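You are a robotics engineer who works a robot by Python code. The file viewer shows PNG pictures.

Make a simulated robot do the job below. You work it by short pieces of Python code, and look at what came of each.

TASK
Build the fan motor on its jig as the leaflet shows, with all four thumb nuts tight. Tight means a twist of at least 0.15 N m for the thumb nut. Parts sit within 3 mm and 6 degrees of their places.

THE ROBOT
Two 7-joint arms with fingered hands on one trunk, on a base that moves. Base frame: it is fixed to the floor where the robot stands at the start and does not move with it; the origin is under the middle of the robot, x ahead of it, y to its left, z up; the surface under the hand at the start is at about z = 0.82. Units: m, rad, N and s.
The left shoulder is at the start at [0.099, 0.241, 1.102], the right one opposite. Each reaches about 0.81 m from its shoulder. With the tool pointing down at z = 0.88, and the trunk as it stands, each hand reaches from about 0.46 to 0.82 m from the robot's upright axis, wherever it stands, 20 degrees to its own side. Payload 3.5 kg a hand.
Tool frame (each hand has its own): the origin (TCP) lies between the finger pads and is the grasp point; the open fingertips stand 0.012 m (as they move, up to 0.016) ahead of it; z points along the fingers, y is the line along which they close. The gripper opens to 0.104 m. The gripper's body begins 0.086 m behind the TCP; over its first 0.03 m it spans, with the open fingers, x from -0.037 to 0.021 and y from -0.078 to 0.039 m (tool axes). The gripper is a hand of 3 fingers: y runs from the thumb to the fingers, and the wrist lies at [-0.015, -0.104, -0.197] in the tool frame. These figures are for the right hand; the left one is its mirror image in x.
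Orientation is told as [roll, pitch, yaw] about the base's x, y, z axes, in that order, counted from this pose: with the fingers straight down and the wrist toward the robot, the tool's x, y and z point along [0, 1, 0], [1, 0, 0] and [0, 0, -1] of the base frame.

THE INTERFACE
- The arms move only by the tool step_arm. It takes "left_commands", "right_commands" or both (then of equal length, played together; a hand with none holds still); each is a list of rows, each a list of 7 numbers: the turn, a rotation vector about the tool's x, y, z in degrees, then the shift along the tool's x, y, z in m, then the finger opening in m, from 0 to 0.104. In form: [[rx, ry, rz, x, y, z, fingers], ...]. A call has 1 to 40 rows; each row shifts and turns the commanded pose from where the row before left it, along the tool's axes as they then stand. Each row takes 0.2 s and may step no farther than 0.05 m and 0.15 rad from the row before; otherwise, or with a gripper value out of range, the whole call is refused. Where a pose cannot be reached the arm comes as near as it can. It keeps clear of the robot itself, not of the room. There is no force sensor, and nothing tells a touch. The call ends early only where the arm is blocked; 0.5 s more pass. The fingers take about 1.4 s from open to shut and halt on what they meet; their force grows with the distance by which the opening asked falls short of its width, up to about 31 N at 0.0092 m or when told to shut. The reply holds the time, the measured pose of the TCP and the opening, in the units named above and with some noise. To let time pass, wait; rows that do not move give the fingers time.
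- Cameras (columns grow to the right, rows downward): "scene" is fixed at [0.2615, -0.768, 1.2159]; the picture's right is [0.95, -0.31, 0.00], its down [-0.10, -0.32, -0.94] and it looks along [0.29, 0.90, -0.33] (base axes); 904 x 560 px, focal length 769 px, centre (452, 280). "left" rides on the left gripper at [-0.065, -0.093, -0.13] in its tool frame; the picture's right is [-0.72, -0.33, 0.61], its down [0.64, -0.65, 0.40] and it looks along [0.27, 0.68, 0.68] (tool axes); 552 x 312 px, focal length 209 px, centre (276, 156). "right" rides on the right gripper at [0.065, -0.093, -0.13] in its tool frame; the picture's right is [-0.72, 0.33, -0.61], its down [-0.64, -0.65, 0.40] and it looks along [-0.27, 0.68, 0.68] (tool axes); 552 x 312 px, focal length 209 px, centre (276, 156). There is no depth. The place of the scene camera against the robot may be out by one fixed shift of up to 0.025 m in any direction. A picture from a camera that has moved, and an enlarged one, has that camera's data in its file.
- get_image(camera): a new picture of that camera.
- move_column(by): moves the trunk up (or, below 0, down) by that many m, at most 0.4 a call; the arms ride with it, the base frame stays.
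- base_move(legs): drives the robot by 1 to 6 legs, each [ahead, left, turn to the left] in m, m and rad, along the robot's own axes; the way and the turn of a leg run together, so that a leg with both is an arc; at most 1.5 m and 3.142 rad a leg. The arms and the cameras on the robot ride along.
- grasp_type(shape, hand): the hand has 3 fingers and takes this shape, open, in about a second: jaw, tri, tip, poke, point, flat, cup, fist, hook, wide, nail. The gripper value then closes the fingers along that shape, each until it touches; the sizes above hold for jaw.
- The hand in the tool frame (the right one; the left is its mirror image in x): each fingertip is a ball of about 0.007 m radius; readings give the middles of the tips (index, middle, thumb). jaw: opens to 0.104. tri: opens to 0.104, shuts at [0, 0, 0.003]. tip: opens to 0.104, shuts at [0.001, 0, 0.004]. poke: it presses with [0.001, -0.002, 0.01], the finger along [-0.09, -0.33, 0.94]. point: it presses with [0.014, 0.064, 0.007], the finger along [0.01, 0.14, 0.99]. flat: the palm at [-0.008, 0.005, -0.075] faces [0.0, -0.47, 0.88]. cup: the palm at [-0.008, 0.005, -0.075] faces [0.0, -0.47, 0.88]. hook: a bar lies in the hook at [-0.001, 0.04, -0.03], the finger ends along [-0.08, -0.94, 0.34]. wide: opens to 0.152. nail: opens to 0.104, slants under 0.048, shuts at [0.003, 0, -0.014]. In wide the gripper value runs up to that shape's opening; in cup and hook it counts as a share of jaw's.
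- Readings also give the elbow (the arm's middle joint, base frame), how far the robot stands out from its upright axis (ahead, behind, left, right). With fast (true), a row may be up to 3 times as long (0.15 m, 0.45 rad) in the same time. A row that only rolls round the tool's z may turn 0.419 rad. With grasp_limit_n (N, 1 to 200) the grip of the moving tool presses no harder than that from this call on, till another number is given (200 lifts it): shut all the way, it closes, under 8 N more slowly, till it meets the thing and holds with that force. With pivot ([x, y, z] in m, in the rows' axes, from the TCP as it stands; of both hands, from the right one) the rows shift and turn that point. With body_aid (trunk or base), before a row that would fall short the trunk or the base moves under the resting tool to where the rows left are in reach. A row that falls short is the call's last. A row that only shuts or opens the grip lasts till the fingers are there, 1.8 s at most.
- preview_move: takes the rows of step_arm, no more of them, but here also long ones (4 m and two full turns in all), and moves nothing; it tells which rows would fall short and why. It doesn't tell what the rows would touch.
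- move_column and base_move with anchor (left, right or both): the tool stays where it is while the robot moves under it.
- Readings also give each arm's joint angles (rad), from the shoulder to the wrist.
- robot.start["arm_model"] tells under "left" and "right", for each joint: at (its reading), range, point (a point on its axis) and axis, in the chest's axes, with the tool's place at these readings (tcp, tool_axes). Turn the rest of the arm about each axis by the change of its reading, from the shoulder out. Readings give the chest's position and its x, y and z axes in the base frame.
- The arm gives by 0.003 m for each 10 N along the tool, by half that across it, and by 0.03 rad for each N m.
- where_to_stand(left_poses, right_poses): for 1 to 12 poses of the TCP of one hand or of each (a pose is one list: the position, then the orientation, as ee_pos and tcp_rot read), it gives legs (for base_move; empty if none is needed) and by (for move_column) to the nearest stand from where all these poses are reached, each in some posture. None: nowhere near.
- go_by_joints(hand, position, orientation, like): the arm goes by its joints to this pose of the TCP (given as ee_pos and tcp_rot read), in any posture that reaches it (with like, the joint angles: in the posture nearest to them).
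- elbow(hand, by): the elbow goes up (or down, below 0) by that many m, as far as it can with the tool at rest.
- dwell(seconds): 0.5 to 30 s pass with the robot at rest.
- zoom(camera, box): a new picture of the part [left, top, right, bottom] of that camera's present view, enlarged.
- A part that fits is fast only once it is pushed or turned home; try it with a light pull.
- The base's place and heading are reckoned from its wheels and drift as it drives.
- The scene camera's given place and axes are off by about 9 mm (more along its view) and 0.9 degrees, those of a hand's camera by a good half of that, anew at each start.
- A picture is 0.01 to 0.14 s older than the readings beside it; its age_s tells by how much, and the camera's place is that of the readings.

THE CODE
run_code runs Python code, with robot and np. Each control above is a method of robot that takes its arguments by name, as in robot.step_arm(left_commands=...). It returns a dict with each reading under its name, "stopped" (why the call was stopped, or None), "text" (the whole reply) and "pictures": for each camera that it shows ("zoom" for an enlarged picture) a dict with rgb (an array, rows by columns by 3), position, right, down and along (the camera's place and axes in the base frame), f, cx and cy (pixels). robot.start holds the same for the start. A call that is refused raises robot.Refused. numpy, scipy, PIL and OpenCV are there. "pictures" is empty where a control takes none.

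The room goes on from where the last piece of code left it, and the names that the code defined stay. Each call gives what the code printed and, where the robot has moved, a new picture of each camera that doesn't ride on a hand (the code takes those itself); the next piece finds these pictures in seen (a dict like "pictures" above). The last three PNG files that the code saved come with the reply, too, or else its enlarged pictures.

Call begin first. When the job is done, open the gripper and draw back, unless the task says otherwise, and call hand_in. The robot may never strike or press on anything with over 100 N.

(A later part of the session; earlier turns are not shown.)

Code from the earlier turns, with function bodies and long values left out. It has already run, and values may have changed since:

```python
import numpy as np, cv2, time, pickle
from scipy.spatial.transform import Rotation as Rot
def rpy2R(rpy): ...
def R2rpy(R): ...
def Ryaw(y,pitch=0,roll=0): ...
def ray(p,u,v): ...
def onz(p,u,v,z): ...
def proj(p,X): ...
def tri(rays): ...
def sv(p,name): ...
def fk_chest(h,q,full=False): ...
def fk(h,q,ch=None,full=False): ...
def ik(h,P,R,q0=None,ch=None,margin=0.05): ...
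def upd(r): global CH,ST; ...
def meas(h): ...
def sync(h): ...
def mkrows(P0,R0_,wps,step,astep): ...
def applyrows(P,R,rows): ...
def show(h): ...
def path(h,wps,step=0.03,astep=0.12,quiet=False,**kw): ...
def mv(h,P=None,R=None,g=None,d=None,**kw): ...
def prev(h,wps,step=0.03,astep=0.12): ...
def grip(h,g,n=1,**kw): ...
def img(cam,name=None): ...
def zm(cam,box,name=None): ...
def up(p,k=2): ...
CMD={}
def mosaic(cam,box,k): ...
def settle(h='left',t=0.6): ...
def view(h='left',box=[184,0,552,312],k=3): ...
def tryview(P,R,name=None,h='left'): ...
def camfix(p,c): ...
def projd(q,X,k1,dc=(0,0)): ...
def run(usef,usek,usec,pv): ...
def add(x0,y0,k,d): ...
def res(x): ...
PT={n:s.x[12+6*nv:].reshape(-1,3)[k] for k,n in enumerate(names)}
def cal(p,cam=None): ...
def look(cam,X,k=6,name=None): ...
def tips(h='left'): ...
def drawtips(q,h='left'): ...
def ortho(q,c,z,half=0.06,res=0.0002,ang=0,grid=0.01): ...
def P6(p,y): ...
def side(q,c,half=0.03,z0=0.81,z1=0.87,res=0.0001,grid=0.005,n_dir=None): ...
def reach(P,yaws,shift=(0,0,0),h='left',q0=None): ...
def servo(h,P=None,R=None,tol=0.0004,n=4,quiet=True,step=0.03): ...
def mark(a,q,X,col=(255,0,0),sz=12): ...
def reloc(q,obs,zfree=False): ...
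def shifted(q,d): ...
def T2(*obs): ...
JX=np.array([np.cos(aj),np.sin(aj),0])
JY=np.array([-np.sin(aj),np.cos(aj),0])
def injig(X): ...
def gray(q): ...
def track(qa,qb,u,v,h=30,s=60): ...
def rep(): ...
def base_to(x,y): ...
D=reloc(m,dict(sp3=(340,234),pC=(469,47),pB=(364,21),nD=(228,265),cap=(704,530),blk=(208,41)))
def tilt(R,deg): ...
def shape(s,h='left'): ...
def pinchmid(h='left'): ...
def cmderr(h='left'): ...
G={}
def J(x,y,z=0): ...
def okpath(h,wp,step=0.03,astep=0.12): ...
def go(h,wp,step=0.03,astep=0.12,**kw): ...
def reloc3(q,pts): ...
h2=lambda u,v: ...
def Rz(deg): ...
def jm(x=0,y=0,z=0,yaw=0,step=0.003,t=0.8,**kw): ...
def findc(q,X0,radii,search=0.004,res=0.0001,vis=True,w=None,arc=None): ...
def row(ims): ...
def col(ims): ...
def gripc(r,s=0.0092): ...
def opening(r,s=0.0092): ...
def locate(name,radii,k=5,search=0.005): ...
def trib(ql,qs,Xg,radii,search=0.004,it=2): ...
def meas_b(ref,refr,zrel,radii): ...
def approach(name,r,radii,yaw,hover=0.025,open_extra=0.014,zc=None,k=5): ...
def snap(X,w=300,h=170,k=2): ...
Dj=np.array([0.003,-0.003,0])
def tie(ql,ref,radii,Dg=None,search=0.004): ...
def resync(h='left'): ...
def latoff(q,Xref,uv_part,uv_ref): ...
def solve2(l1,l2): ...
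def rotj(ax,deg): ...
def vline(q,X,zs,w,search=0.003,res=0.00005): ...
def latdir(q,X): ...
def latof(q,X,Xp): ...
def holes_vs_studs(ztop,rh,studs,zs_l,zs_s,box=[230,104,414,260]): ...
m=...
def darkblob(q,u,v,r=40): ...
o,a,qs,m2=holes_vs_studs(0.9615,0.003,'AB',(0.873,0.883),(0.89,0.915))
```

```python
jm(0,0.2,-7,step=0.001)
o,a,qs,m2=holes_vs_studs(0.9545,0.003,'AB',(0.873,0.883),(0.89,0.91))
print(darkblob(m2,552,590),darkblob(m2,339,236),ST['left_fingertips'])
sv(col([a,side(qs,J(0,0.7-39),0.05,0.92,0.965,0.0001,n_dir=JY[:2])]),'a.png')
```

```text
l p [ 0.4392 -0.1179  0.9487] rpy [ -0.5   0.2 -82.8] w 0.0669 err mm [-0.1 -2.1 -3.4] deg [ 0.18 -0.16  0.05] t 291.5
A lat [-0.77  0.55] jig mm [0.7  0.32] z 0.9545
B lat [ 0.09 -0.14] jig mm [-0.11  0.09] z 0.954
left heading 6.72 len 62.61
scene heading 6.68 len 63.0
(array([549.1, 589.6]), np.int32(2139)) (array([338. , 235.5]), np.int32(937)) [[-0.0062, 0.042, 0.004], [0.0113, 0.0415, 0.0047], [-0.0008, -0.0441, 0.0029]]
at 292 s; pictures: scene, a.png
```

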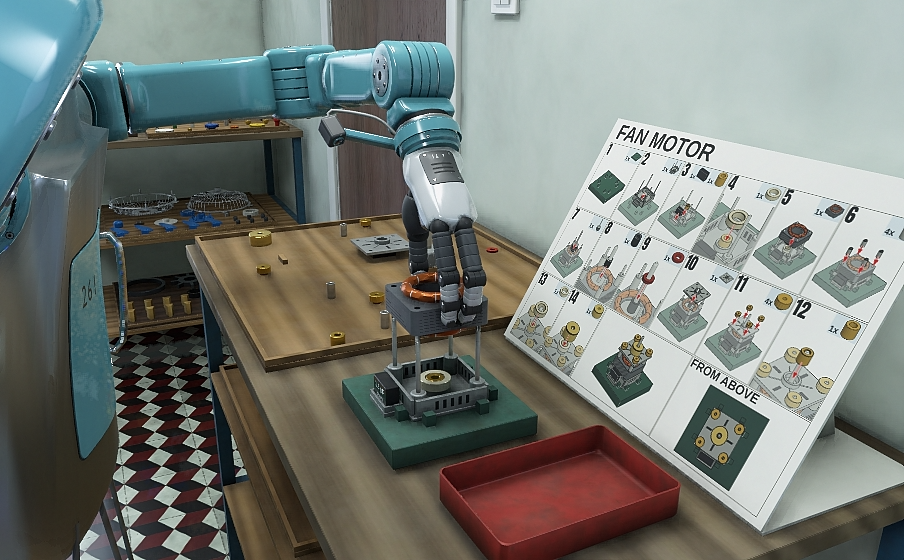

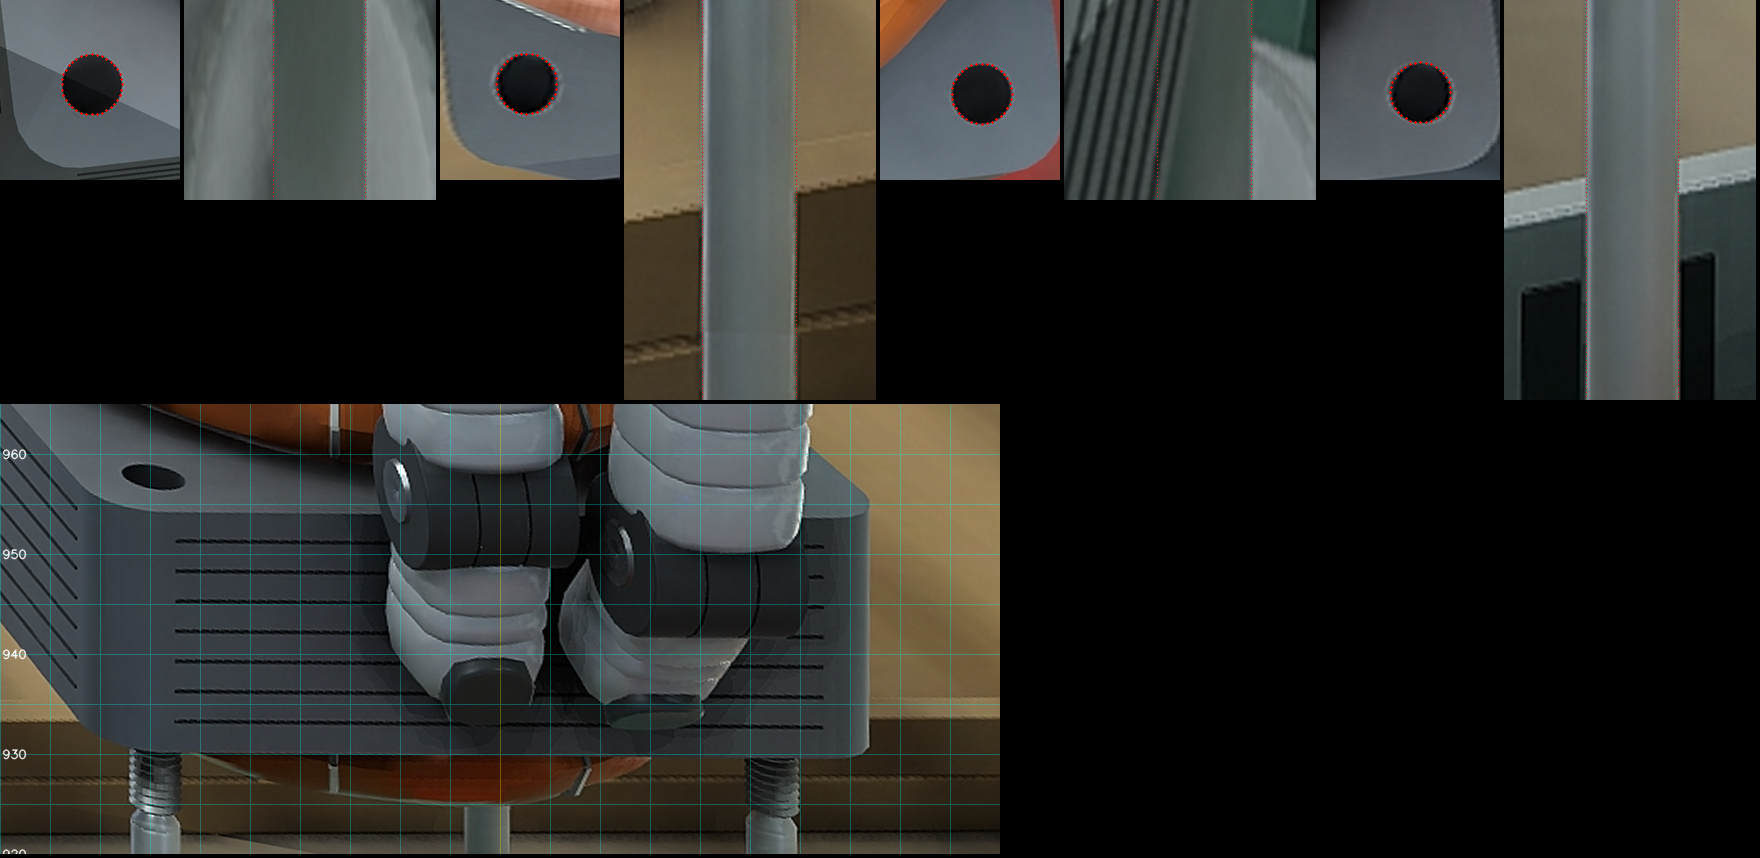

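```python
jm(-0.2,-0.1,0,0.7)
def holepix():
    p=zm('left',[276,156,368,208]); return darkblob(p,276,278,30)[0]
h0=holepix(); print(h0)
for dz in (6,10,10,12,12,9):
    jm(0,0,-dz,step=0.002,t=0.5); hp=holepix(); print(hp,ST['left_grip_width'])
    if np.linalg.norm(hp-h0)>14: print('slip'); break
qs=look('scene',J(0,0,50),5); sv(qs,'a.png')
sv(side(qs,J(0,0.7-39),0.05,0.855,0.905,0.0001,n_dir=JY[:2]),'b.png')
```

```text
l p [ 0.4394 -0.1173  0.9495] rpy [ -0.6   0.2 -82.3] w 0.0675 err mm [ 0.2 -1.4 -2.6] deg [ 0.17 -0.1  -0.13] t 292.8
[274.4 277.8]
l p [ 0.4401 -0.1177  0.9429] rpy [ -0.6   0.2 -82.3] w 0.0675 err mm [ 0.9 -1.8 -3.2] deg [ 0.23 -0.1  -0.13] t 294.6
[274.2 278.1] 0.0675
l p [ 0.4392 -0.1176  0.9341] rpy [ -0.6   0.2 -82.3] w 0.0675 err mm [ 0.  -1.7 -2. ] deg [ 0.23 -0.1  -0.13] t 296.4
[282.5 267.7] 0.0675
l p [ 0.4394 -0.117   0.9255] rpy [ -0.6   0.2 -82.3] w 0.0675 err mm [ 0.2 -1.1 -0.6] deg [ 0.17 -0.1  -0.13] t 298.2
[276.  276.2] 0.0675
l p [ 0.4396 -0.1177  0.9111] rpy [ -0.6   0.2 -82.3] w 0.0675 err mm [ 0.4 -1.8 -3. ] deg [ 0.17 -0.1  -0.13] t 300.4
[275.3 277.6] 0.0675
l p [ 0.4389 -0.1161  0.9008] rpy [ -0.6   0.2 -82.3] w 0.0675 err mm [-0.3 -0.2 -1.3] deg [ 0.23 -0.1  -0.13] t 302.2
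[273.6 278.2] 0.0675
l p [ 0.4387 -0.1173  0.8908] rpy [ -0.7   0.2 -82.3] w 0.0676 err mm [-0.5 -1.4 -2.3] deg [ 0.22  0.02 -0.13] t 304.0
[274.7 276.9] 0.0676
at 305 s; pictures: scene, a.png, b.png
```

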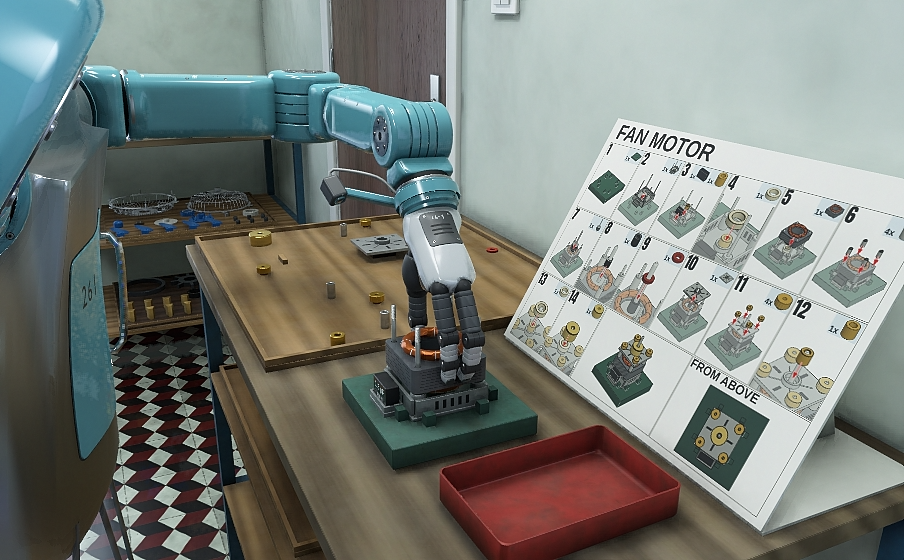

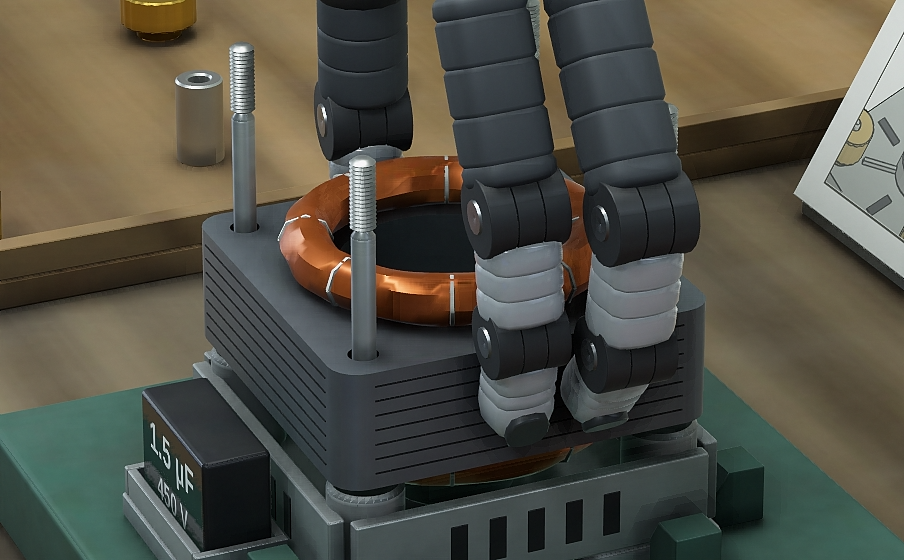

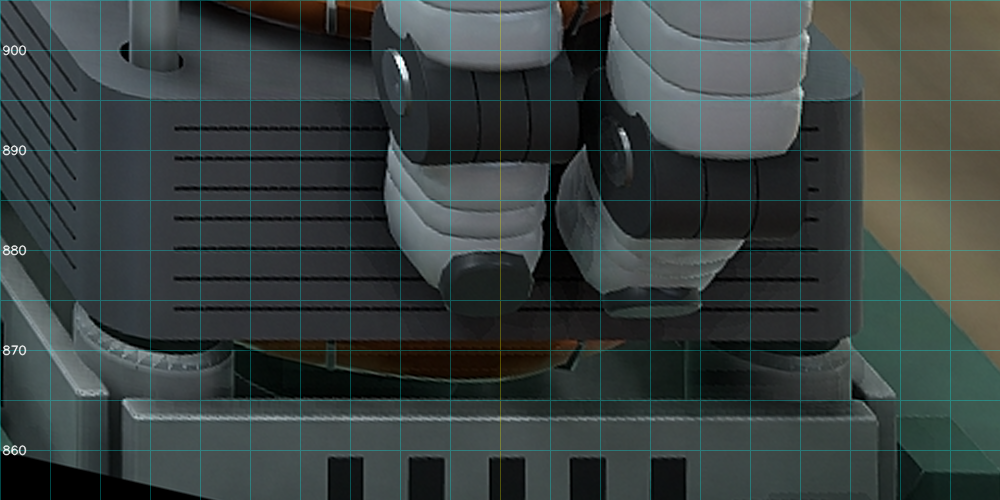

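```python
jm(0,0,-3.5,step=0.001)
grip('left',0.098); settle(t=0.5)
mv('left',d=[0,0,0.03],step=0.008); mv('left',d=[0,0,0.09],step=0.02); resync()
go('left',[((0.45,0.0,1.02),-35)]); settle()
qs=look('scene',J(0,0,50),5); sv(qs,'a.png')
sv(side(qs,J(0,0.7-39),0.05,0.855,0.905,0.0001,n_dir=JY[:2]),'b.png')
```

```text
l p [ 0.4386 -0.1161  0.8876] rpy [ -0.6   0.1 -82.3] w 0.0676 err mm [-0.6 -0.2 -2. ] deg [ 0.06 -0.12 -0.13] t 305.6
l p [ 0.4389 -0.117   0.9167] rpy [ -0.6   0.2 -82.3] w 0.0964 err mm [-0.3 -1.1 -2.9] deg [ 0.17 -0.1  -0.13] t 309.7
l p [ 0.4377 -0.1184  1.0064] rpy [ -0.6   0.2 -82.3] w 0.0964 err mm [-1.5 -2.5 -3.2] deg [ 0.17 -0.1  -0.13] t 311.5
l p [0.4536 0.0019 1.0225] rpy [  0.2  -0.3 -34.8] w 0.0964 err mm [3.6 1.9 2.5] deg [ 0.02 -0.37  0.16] t 313.3
at 314 s; pictures: scene, a.png, b.png
```

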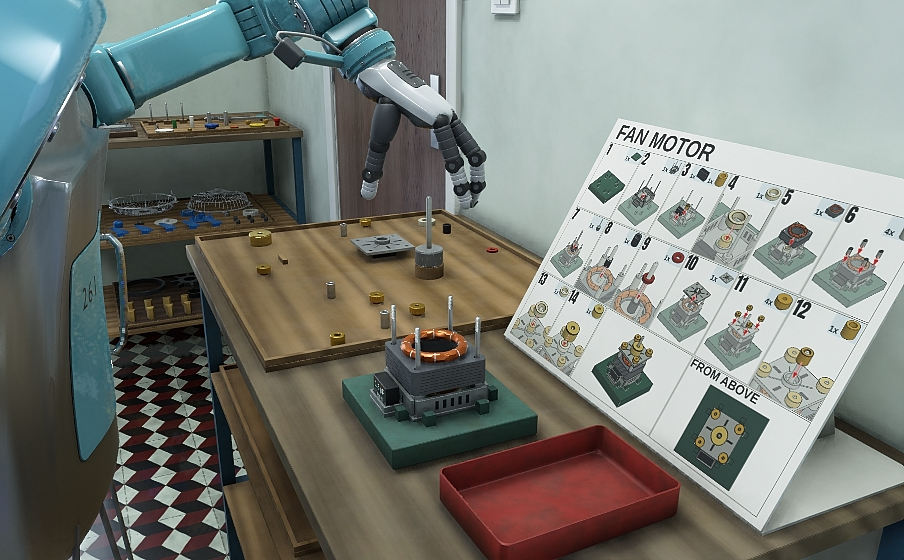

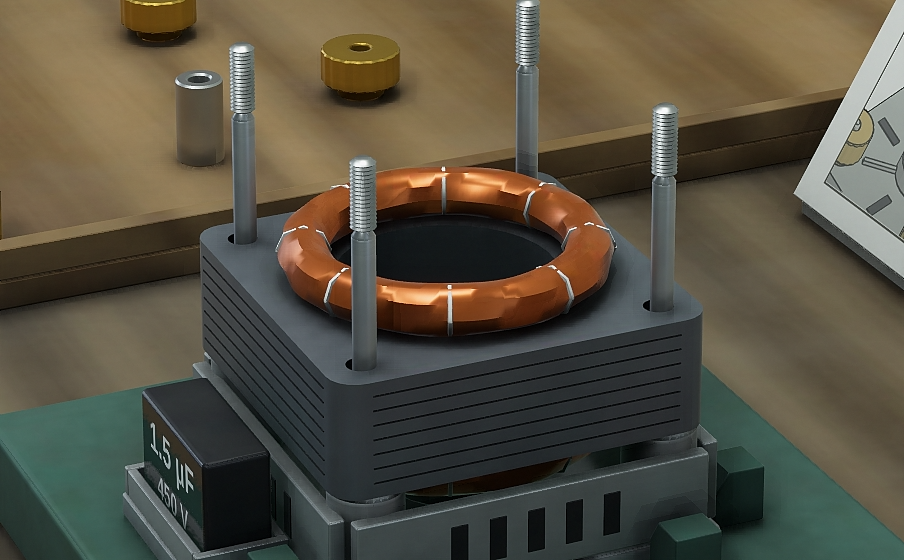

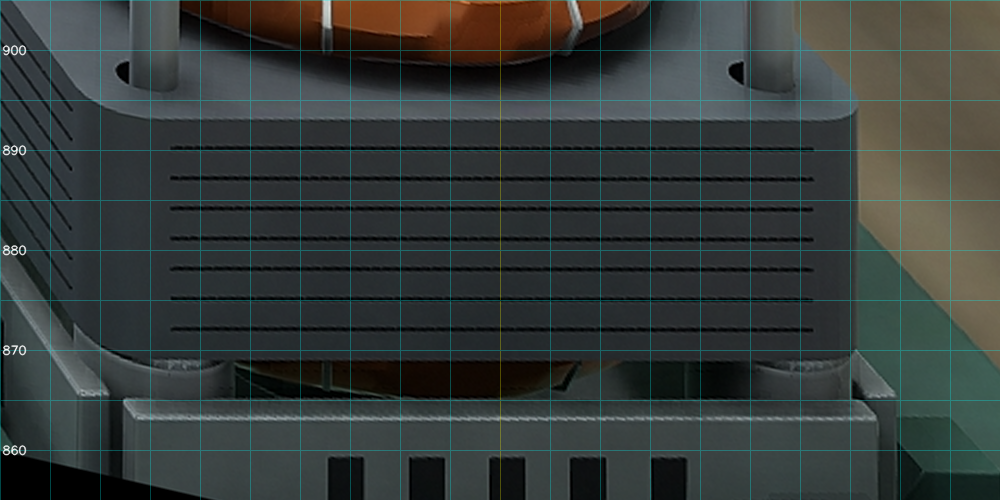

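```python
def goto(P,R,via=(),step=0.03,fix=True,**kw):
    """go there by the readings: re-base my commanded pose, move, and mend what is left"""
    resync(); go('left',list(via)+[(P,R)],step=step,quiet=True,**kw); settle(t=0.5)
    e=np.array(P)-meas('left')[0]
    if fix and np.abs(e).max()>0.002:
        mv('left',d=e,quiet=True,step=0.01); settle(t=0.5)
    show('left')
def approach(name,radii,yaw,hover=0.025,k=5,via=(),gc=(0.0005,0,0)):
    Rg=Ryaw(yaw) if np.isscalar(yaw) else yaw; gc=np.array(gc)
    tg=PT[name]+D+[0,0,hover]-Rg@gc
    goto(tg+[0,0,0.04],Rg,via,fix=False); goto(tg,Rg,step=0.012)
    ql,X,a=locate(name,radii,k); P,R=meas('left'); dd=X-(P+R@gc)
    print('part-grip mm',np.round(dd*1000,1),'D',np.round((X-PT[name])*1000,1))
    mv('left',d=[dd[0],dd[1],0],quiet=True)
    return row([ql['rgb'],a]),-dd[2]
def lower_to(name,radii,zrel,h,k=5,gc=(0.0005,0,0),tol=0.0012):
    """TCP from h to zrel above the top of the part; looks again and mends the aim"""
    mv('left',d=[0,0,zrel-h],step=0.006,quiet=True); settle()
    ql,X,a=locate(name,radii,k); P,R=meas('left'); dd=X-(P+R@np.array(gc))
    print('at grip: part-grip mm',np.round(dd*1000,1),'D',np.round((X-PT[name])*1000,1))
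    if np.abs(dd[:2]).max()>tol: mv('left',d=[dd[0]*0.8,dd[1]*0.8,0],quiet=True); settle()
    return row([ql['rgb'],a])
shape('tri'); grip('left',0.026)
a,h=approach('sp2',[0.0057,0.0031],-30,hover=0.022)
b=lower_to('sp2',[0.0057,0.0031],0.0,h)
sv(col([a,b,snap(PT['sp2'],360,240)]),'a.png')
```

```text
l p [0.4371 0.0992 0.9097] rpy [  0.1  -0.1 -30.3] w 0.0244 err mm [ 1.8 -3.  -0.3] deg [ 0.04 -0.16 -0.31] t 318.9
l p [0.4362 0.1023 0.8712] rpy [  0.1  -0.1 -30.2] w 0.0244 err mm [-1.   3.1  0.1] deg [ 0.07 -0.11 -0.19] t 321.6
part-grip mm [  0.6  -0.4 -23.2] D [ 3.5 -3.8  0. ]
at grip: part-grip mm [0.9 2.5 2.3] D [ 3.3 -3.6  0. ]
at 325 s; pictures: scene, a.png
```

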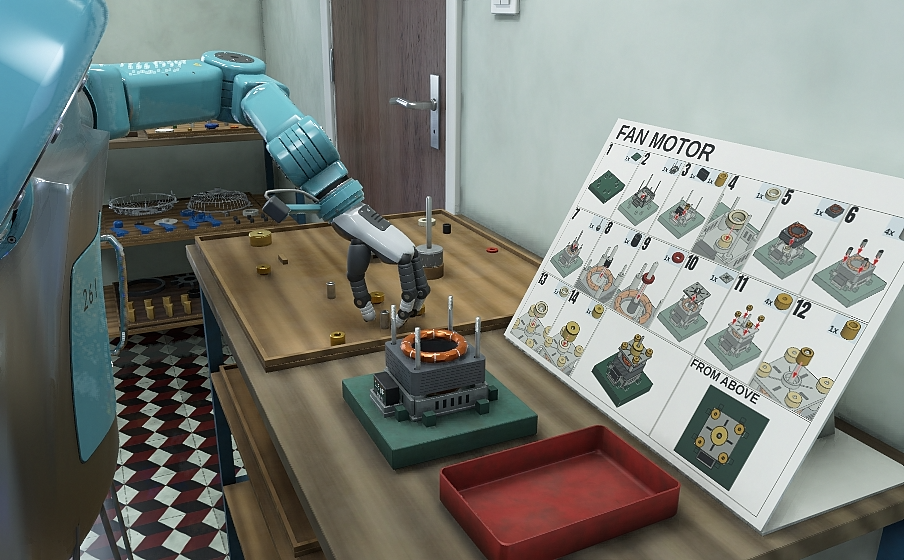

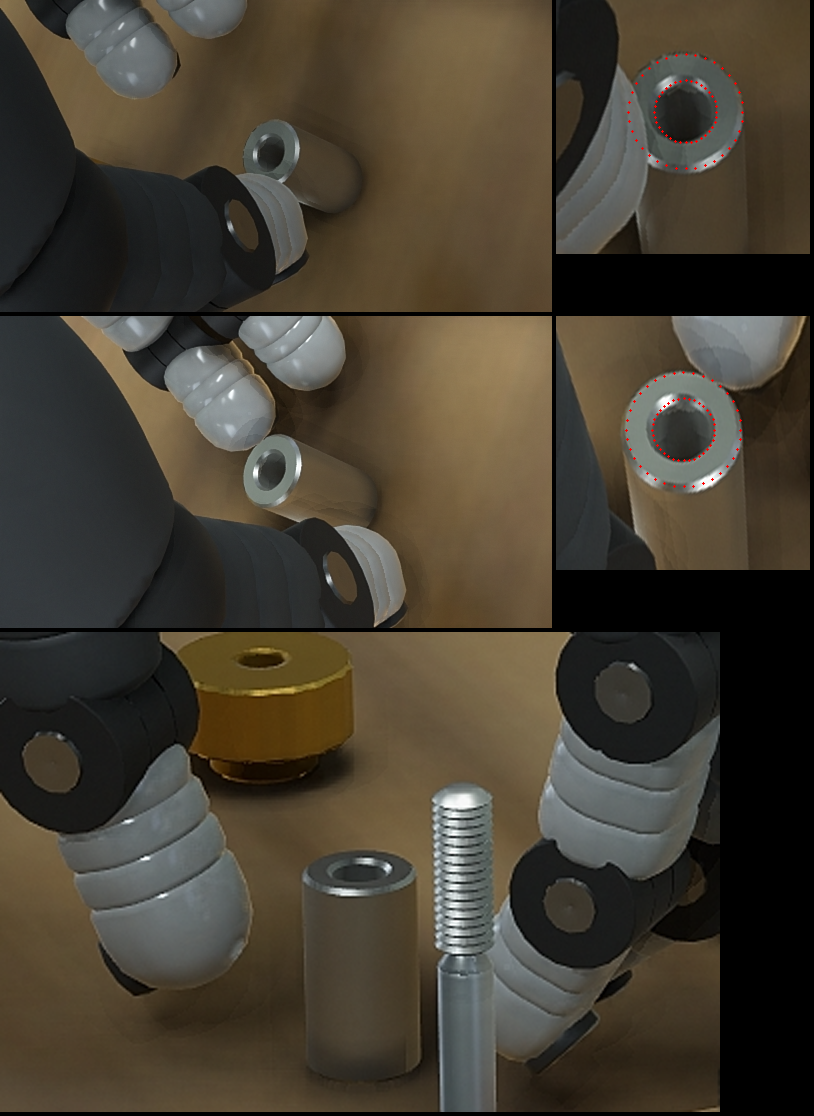

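```python
mv('left',d=[0,0,0.0025],quiet=True); settle(t=0.5)
grip('left',0.0,grasp_limit_n=8); settle(); show('left'); print(ST['left_fingertips'])
a=snap(PT['sp2'],360,240)
mv('left',d=[0,0,0.02],step=0.005,quiet=True); mv('left',d=[0,0,0.12],step=0.025,quiet=True)
goto(G['tB']+Dj+[0,0,0.045],-30,step=0.02)
goto(G['tB']+Dj+[0,0,0.028],-30,step=0.01); print(ST['left_fingertips'])
P=meas('left')[0]
ql=look('left',P-[0,0,0.02],5); qs=look('scene',P-Dj-[0,0,0.02],6)
sv(row([a,ql['rgb']]),'a.png')
sv(row([side(ql,G['tB']+Dj,0.018,0.915,0.975,0.00008),side(qs,G['tB'],0.018,0.915,0.975,0.00008)]),'b.png')
```

```text
l p [0.4354 0.1007 0.8493] rpy [  0.1  -0.1 -30.2] w 0.0036 err mm [-3.1 -0.  -1.1] deg [ 0.07 -0.11 -0.19] t 328.4
[[-0.0074, 0.0071, 0.0038], [0.0087, 0.0078, 0.0041], [-0.0013, -0.0101, 0.0028]]
l p [ 0.4138 -0.1507  0.9795] rpy [  0.2   0.  -30.3] w 0.0036 err mm [ 0.3 -3.3 -2.3] deg [ 0.15 -0.09 -0.25] t 335.6
l p [ 0.4135 -0.1517  0.963 ] rpy [  0.2   0.  -30.3] w 0.0036 err mm [0.5 0.6 0.9] deg [ 0.15 -0.09 -0.25] t 336.8
[[-0.0074, 0.0071, 0.0038], [0.0087, 0.0078, 0.0041], [-0.0013, -0.0101, 0.0028]]
at 337 s; pictures: scene, a.png, b.png
```

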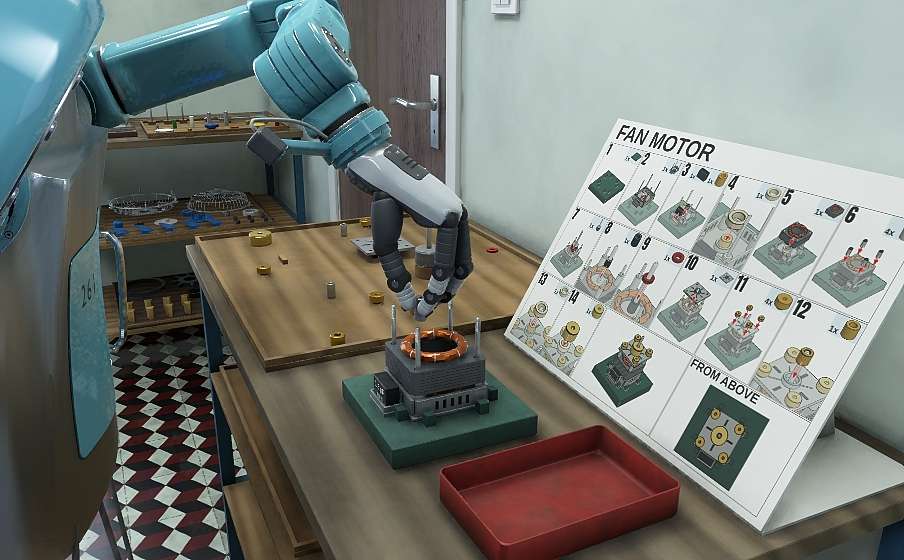

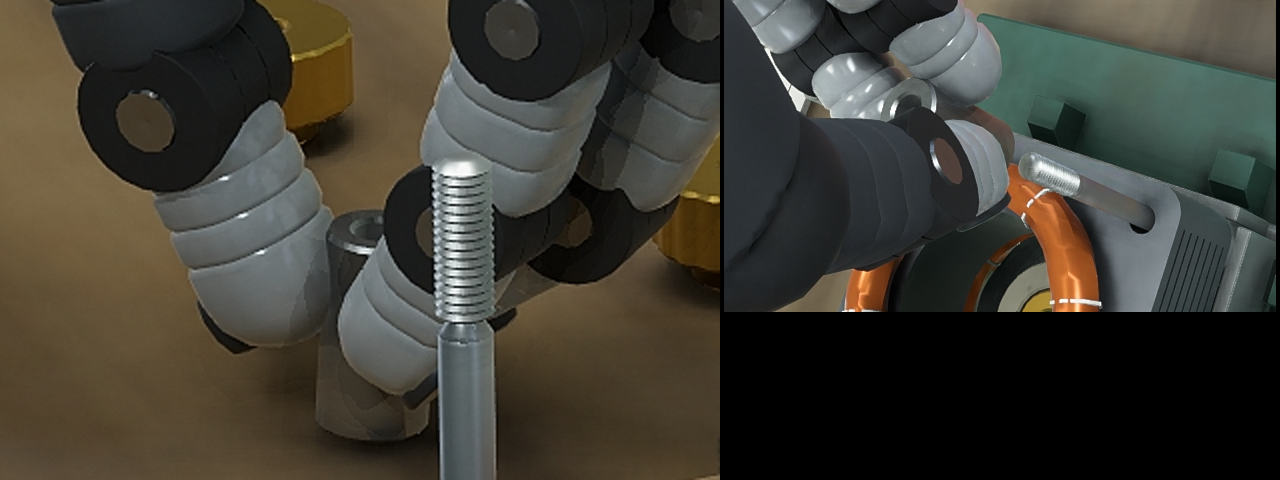

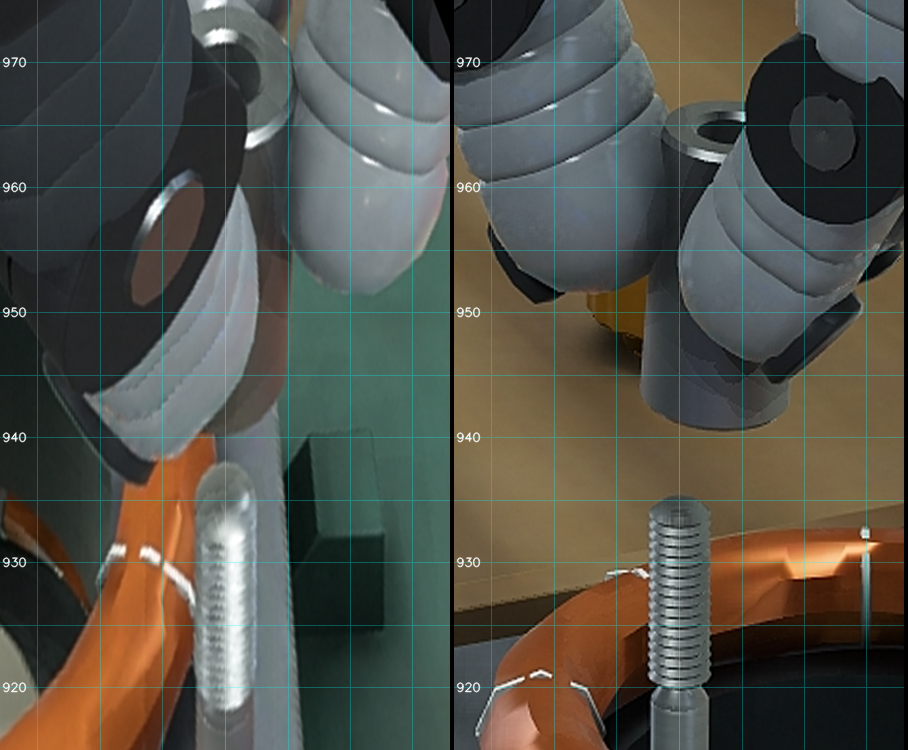

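```python
def enh(o):
    lab=cv2.cvtColor(o,cv2.COLOR_RGB2LAB); lab[...,0]=cv2.createCLAHE(2.5,(3,4)).apply(lab[...,0]); return cv2.cvtColor(lab,cv2.COLOR_LAB2RGB)
def ticks(o,half,z0,z1,res):
    o=o.copy(); H,W=o.shape[:2]
    for k in range(-int(half*1000),int(half*1000)+1):
        i=int(round((k/1000+half)/res)); L=12 if k%5==0 else 6
        cv2.line(o,(i,0),(i,L),(255,255,0),1); cv2.line(o,(i,H-L),(i,H),(255,255,0),1)
    for z in range(int(np.ceil(z0*1000)),int(z1*1000)+1):
        j=int(round((z1-z/1000)/res)); cv2.line(o,(0,j),(10 if z%5==0 else 4,j),(255,255,0),1)
        if z%5==0: cv2.putText(o,str(z),(12,j+4),cv2.FONT_HERSHEY_SIMPLEX,0.4,(255,255,255),1,cv2.LINE_AA)
    return o
def guide(o,half,res,c,r,colr=(255,0,0)):
    for x in (c-r,c+r):
        i=int(round((x+half)/res-0.5))
        if 0<=i<o.shape[1]: o[::6,i]=colr; o[1::6,i]=colr
    return o
AL={}
def two(X,r,z0,z1,zl,zs,w=0.0046,half=0.0125,res=0.00005,kl=6,name='a.png'):
    """side views from hand and scene camera, centred on the rod through X (found between heights zl / zs); red guides at radius r"""
    X=np.array(X,float); Xm=np.r_[X[:2],(z0+z1)/2]
    l0=cal(img('left'),'left'); uv=proj(l0,np.array([[*(X+Dj)[:2],z] for z in (z1,min(z0,zl[0]))]))
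    c=uv.mean(0); ext=np.abs(uv[0]-uv[1])+2*half*209/0.17+8
    ql=cal(mosaic('left',[c[0]-ext[0]/2,c[1]-ext[1]/2,c[0]+ext[0]/2,c[1]+ext[1]/2],kl)) if (ext[0]>552/kl or ext[1]>312/kl) else look('left',Xm+Dj,kl)
    qs=look('scene',np.r_[X[:2],(min(z0,zs[0])+z1)/2],6); ims=[]; sm=[]
    for key,q,Xq,zz in (('l',ql,X+Dj,zl),('s',qs,X,zs)):
        s,b=vline(q,Xq,zz,w,0.004); Xc=Xq+np.r_[latdir(q,Xq)*s,0]; AL[key]=(q,Xc,latdir(q,Xc))
        o=ticks(enh(side(q,Xc,half,z0,z1,res,None)),half,z0,z1,res); guide(o,half,res,0,r); guide(o,half,res,0,w/2,(0,255,0)); ims.append(o); sm.append(b[:120])
        print(key,'rod at',round(s*1000,2),end='; ')
    print('axis at px',half/res,'and',3*half/res+4,' mm/px',res*1000)
    sv(col([row(ims),row(sm)]),name)
def correct(ol,os_,tl=0,ts=0,piv=None,dz=0,step=0.002):
    """offsets in mm (+ = right in that side view), tilts in degrees (+ = top leans right); pivot below TCP in m"""
    A=np.array([AL['l'][2],AL['s'][2]]); o=np.linalg.solve(A,[ol,os_])/1000; t=np.linalg.solve(A,np.radians([tl,ts]))
    dR=Rot.from_rotvec([t[1],-t[0],0]).as_matrix(); v=np.array([0,0,-(piv or 0.02)])
    d=np.r_[-o,dz/1000]+v-dR@v
    print('move mm',np.round(d*1000,2),'tilt',np.round(np.degrees(t),1))
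    mv('left',d=d,R=dR@CMD['left'][1],step=step); settle(t=0.8)
AL['l']=(ql,None,latdir(ql,G['tB']+Dj)); AL['s']=(qs,None,latdir(qs,G['tB']))
correct(-0.95,2.84,1,5,0.02,-4)
ZL=(0.897,0.912)
two(G['tB'],0.006,0.925,0.967,ZL,(0.905,0.918))
```

```text
move mm [-4.99 -0.99 -4.08] tilt [ 5.  -0.6]
l p [ 0.4093 -0.1515  0.9577] rpy [  1.9  -4.8 -30.3] w 0.0036 err mm [ 1.3  1.7 -0.3] deg [-0.08 -0.09 -0.17] t 338.1
l rod at -0.23; s rod at 0.02; axis at px 250.0 and 754.0000000000001  mm/px 0.05
at 339 s; pictures: scene, a.png
```

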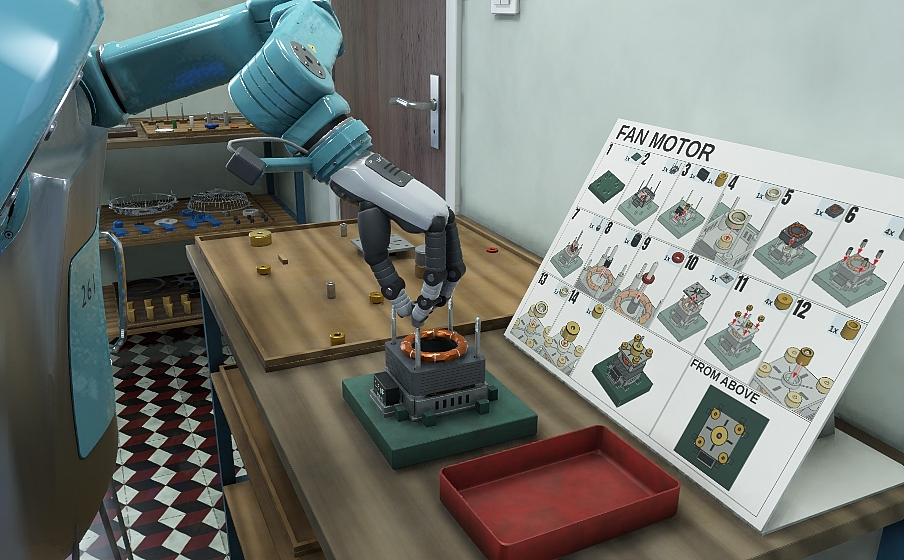

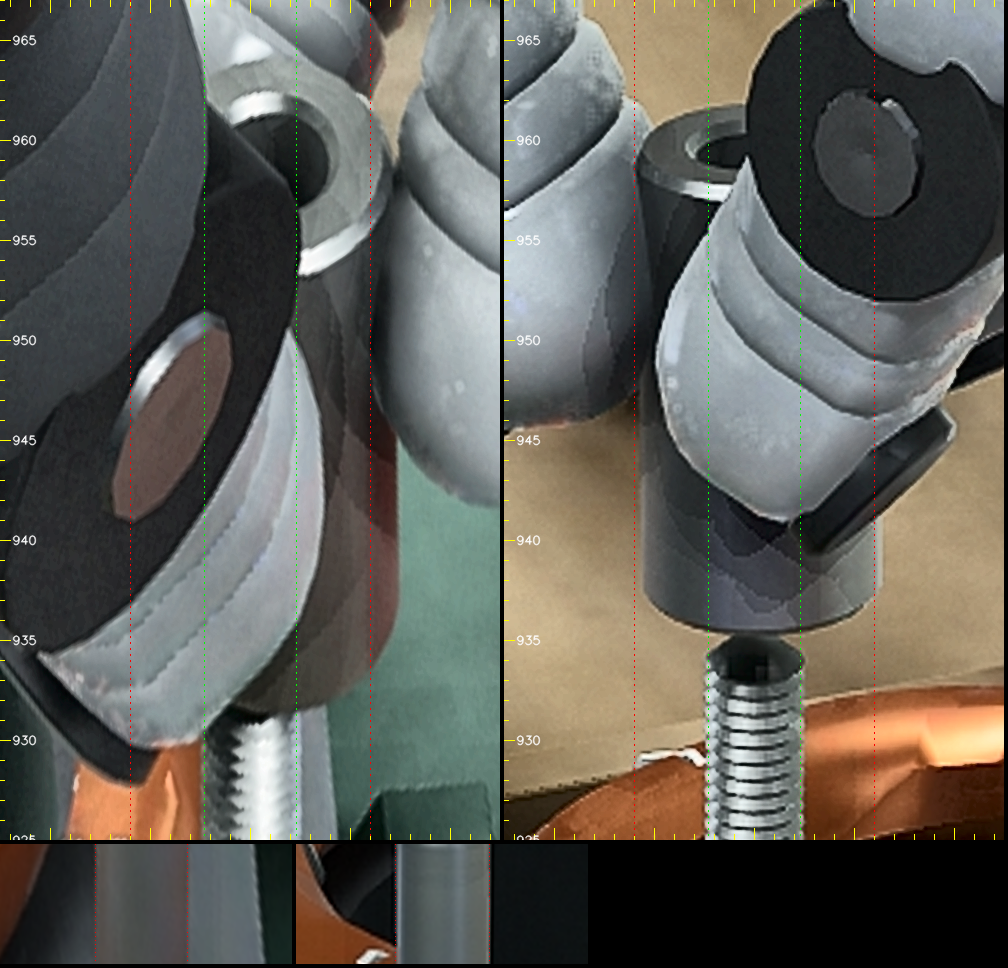

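```python
correct(1.3,0.45,dz=-1)
two(G['tB'],0.006,0.925,0.967,ZL,(0.905,0.918))
```

```text
move mm [-0.13  1.29 -1.  ] tilt [ 0. -0.]
l p [ 0.4094 -0.1503  0.9579] rpy [  2.   -4.7 -30.3] w 0.0038 err mm [1.5 1.7 0.9] deg [-0.   -0.07 -0.17] t 339.3
l rod at 0.33; s rod at 0.08; axis at px 250.0 and 754.0000000000001  mm/px 0.05
at 340 s; pictures: scene, a.png
```

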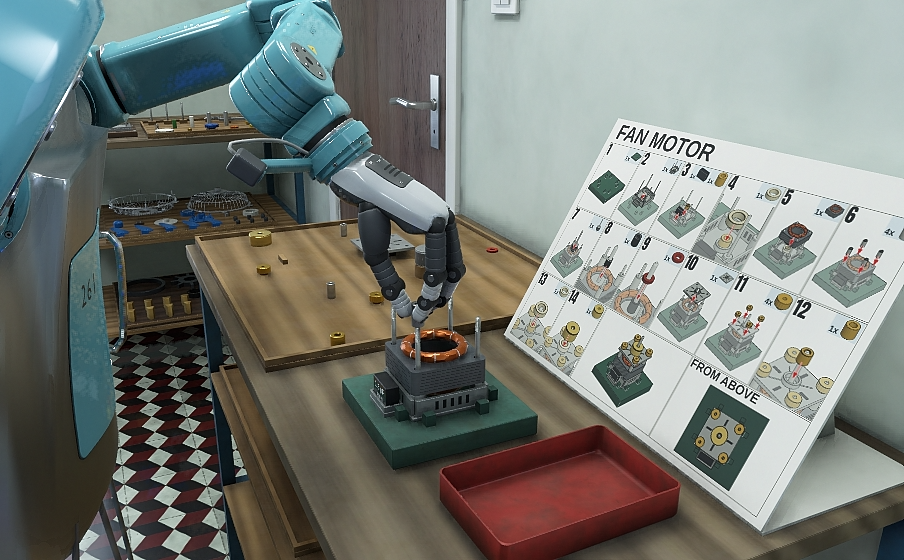

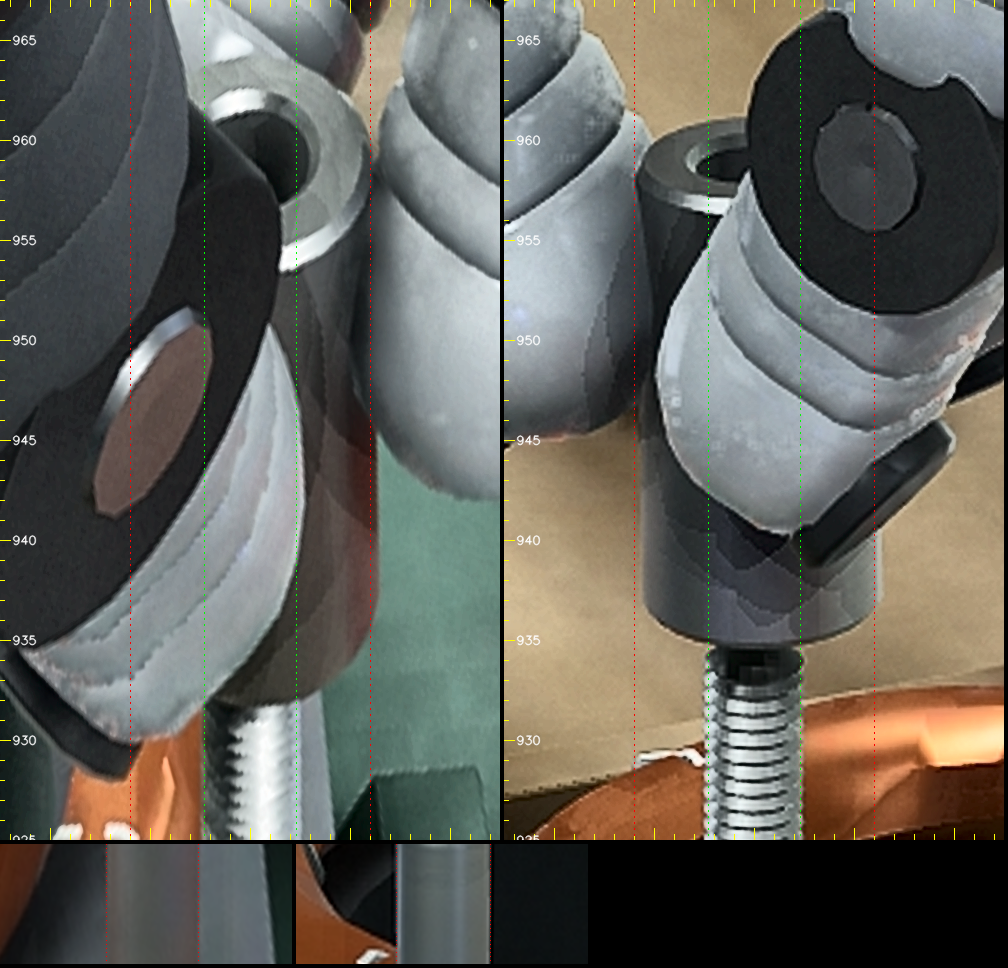

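```python
correct(0.3,0.4,dz=-7,step=0.001)
two(G['tB'],0.006,0.92,0.962,ZL,(0.905,0.918))
```

```text
move mm [-0.34  0.28 -7.  ] tilt [ 0. -0.]
l p [ 0.4083 -0.1498  0.9517] rpy [  2.   -4.7 -30.3] w 0.0038 err mm [0.8 1.9 1.7] deg [-0.   -0.07 -0.23] t 342.0
l rod at 0.38; s rod at 0.02; axis at px 250.0 and 754.0000000000001  mm/px 0.05
at 343 s; pictures: scene, a.png
```

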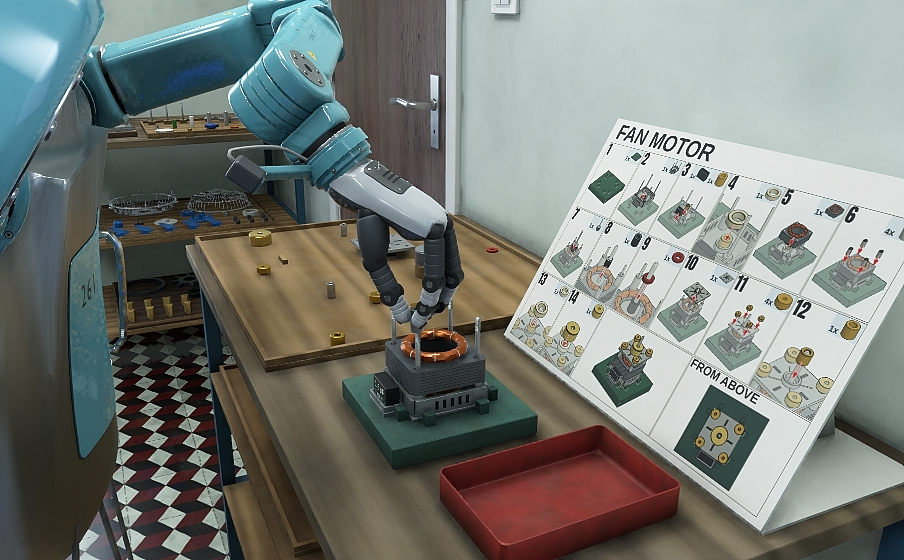

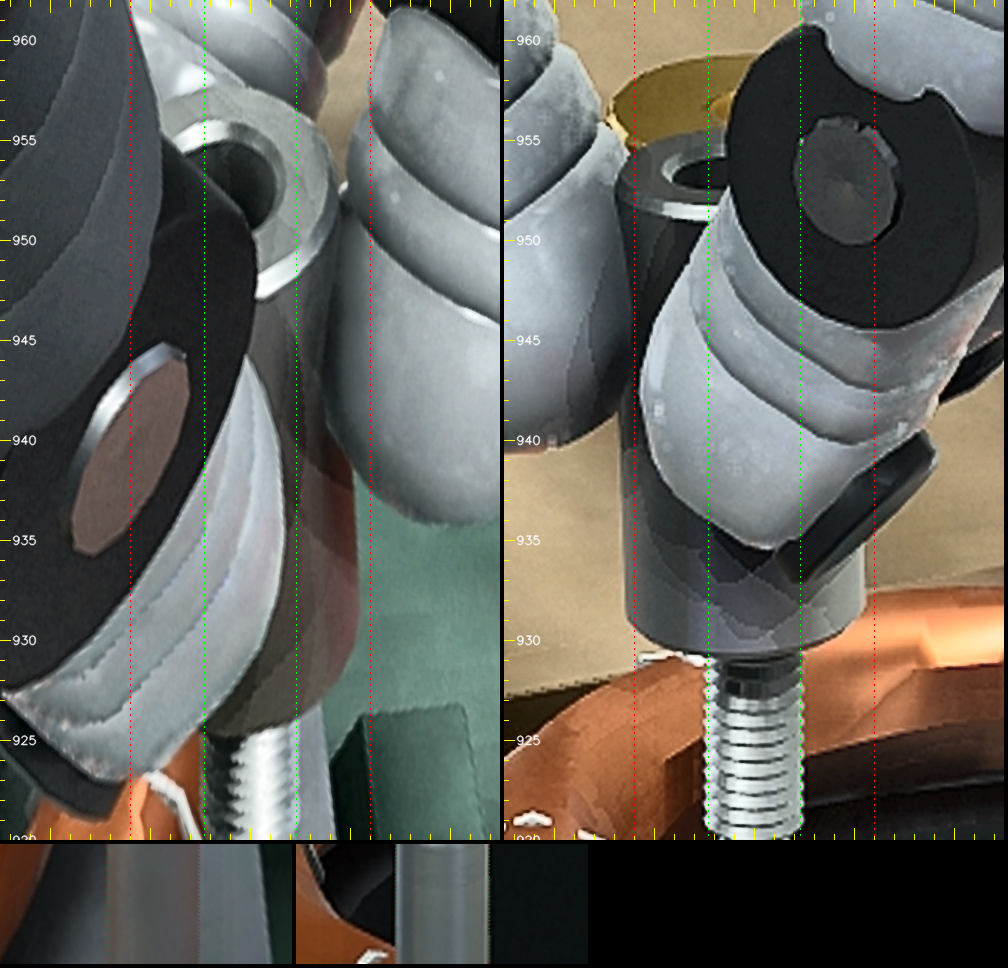

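```python
correct(-1.0,-0.5,dz=-6,step=0.0015); ims=[snap(G['tB'],300,260)]
mv('left',d=[0,0,-0.02],step=0.003); settle(); ims.append(snap(G['tB']-[0,0,0.015],300,260))
grip('left',0.02); settle(); ims.append(snap(G['tB']-[0,0,0.02],300,260))
sv(row(ims),'a.png')
```

```text
move mm [ 0.26 -0.99 -6.  ] tilt [ 0. -0.]
l p [ 0.4089 -0.1506  0.9456] rpy [  1.9  -4.6 -30.3] w 0.0038 err mm [1.1 2.1 1.6] deg [-0.07  0.04 -0.18] t 344.0
l p [ 0.4088 -0.1508  0.9225] rpy [  1.9  -4.6 -30.4] w 0.0035 err mm [ 1.   1.9 -1.5] deg [-0.07  0.04 -0.29] t 346.7
at 349 s; pictures: scene, a.png
```

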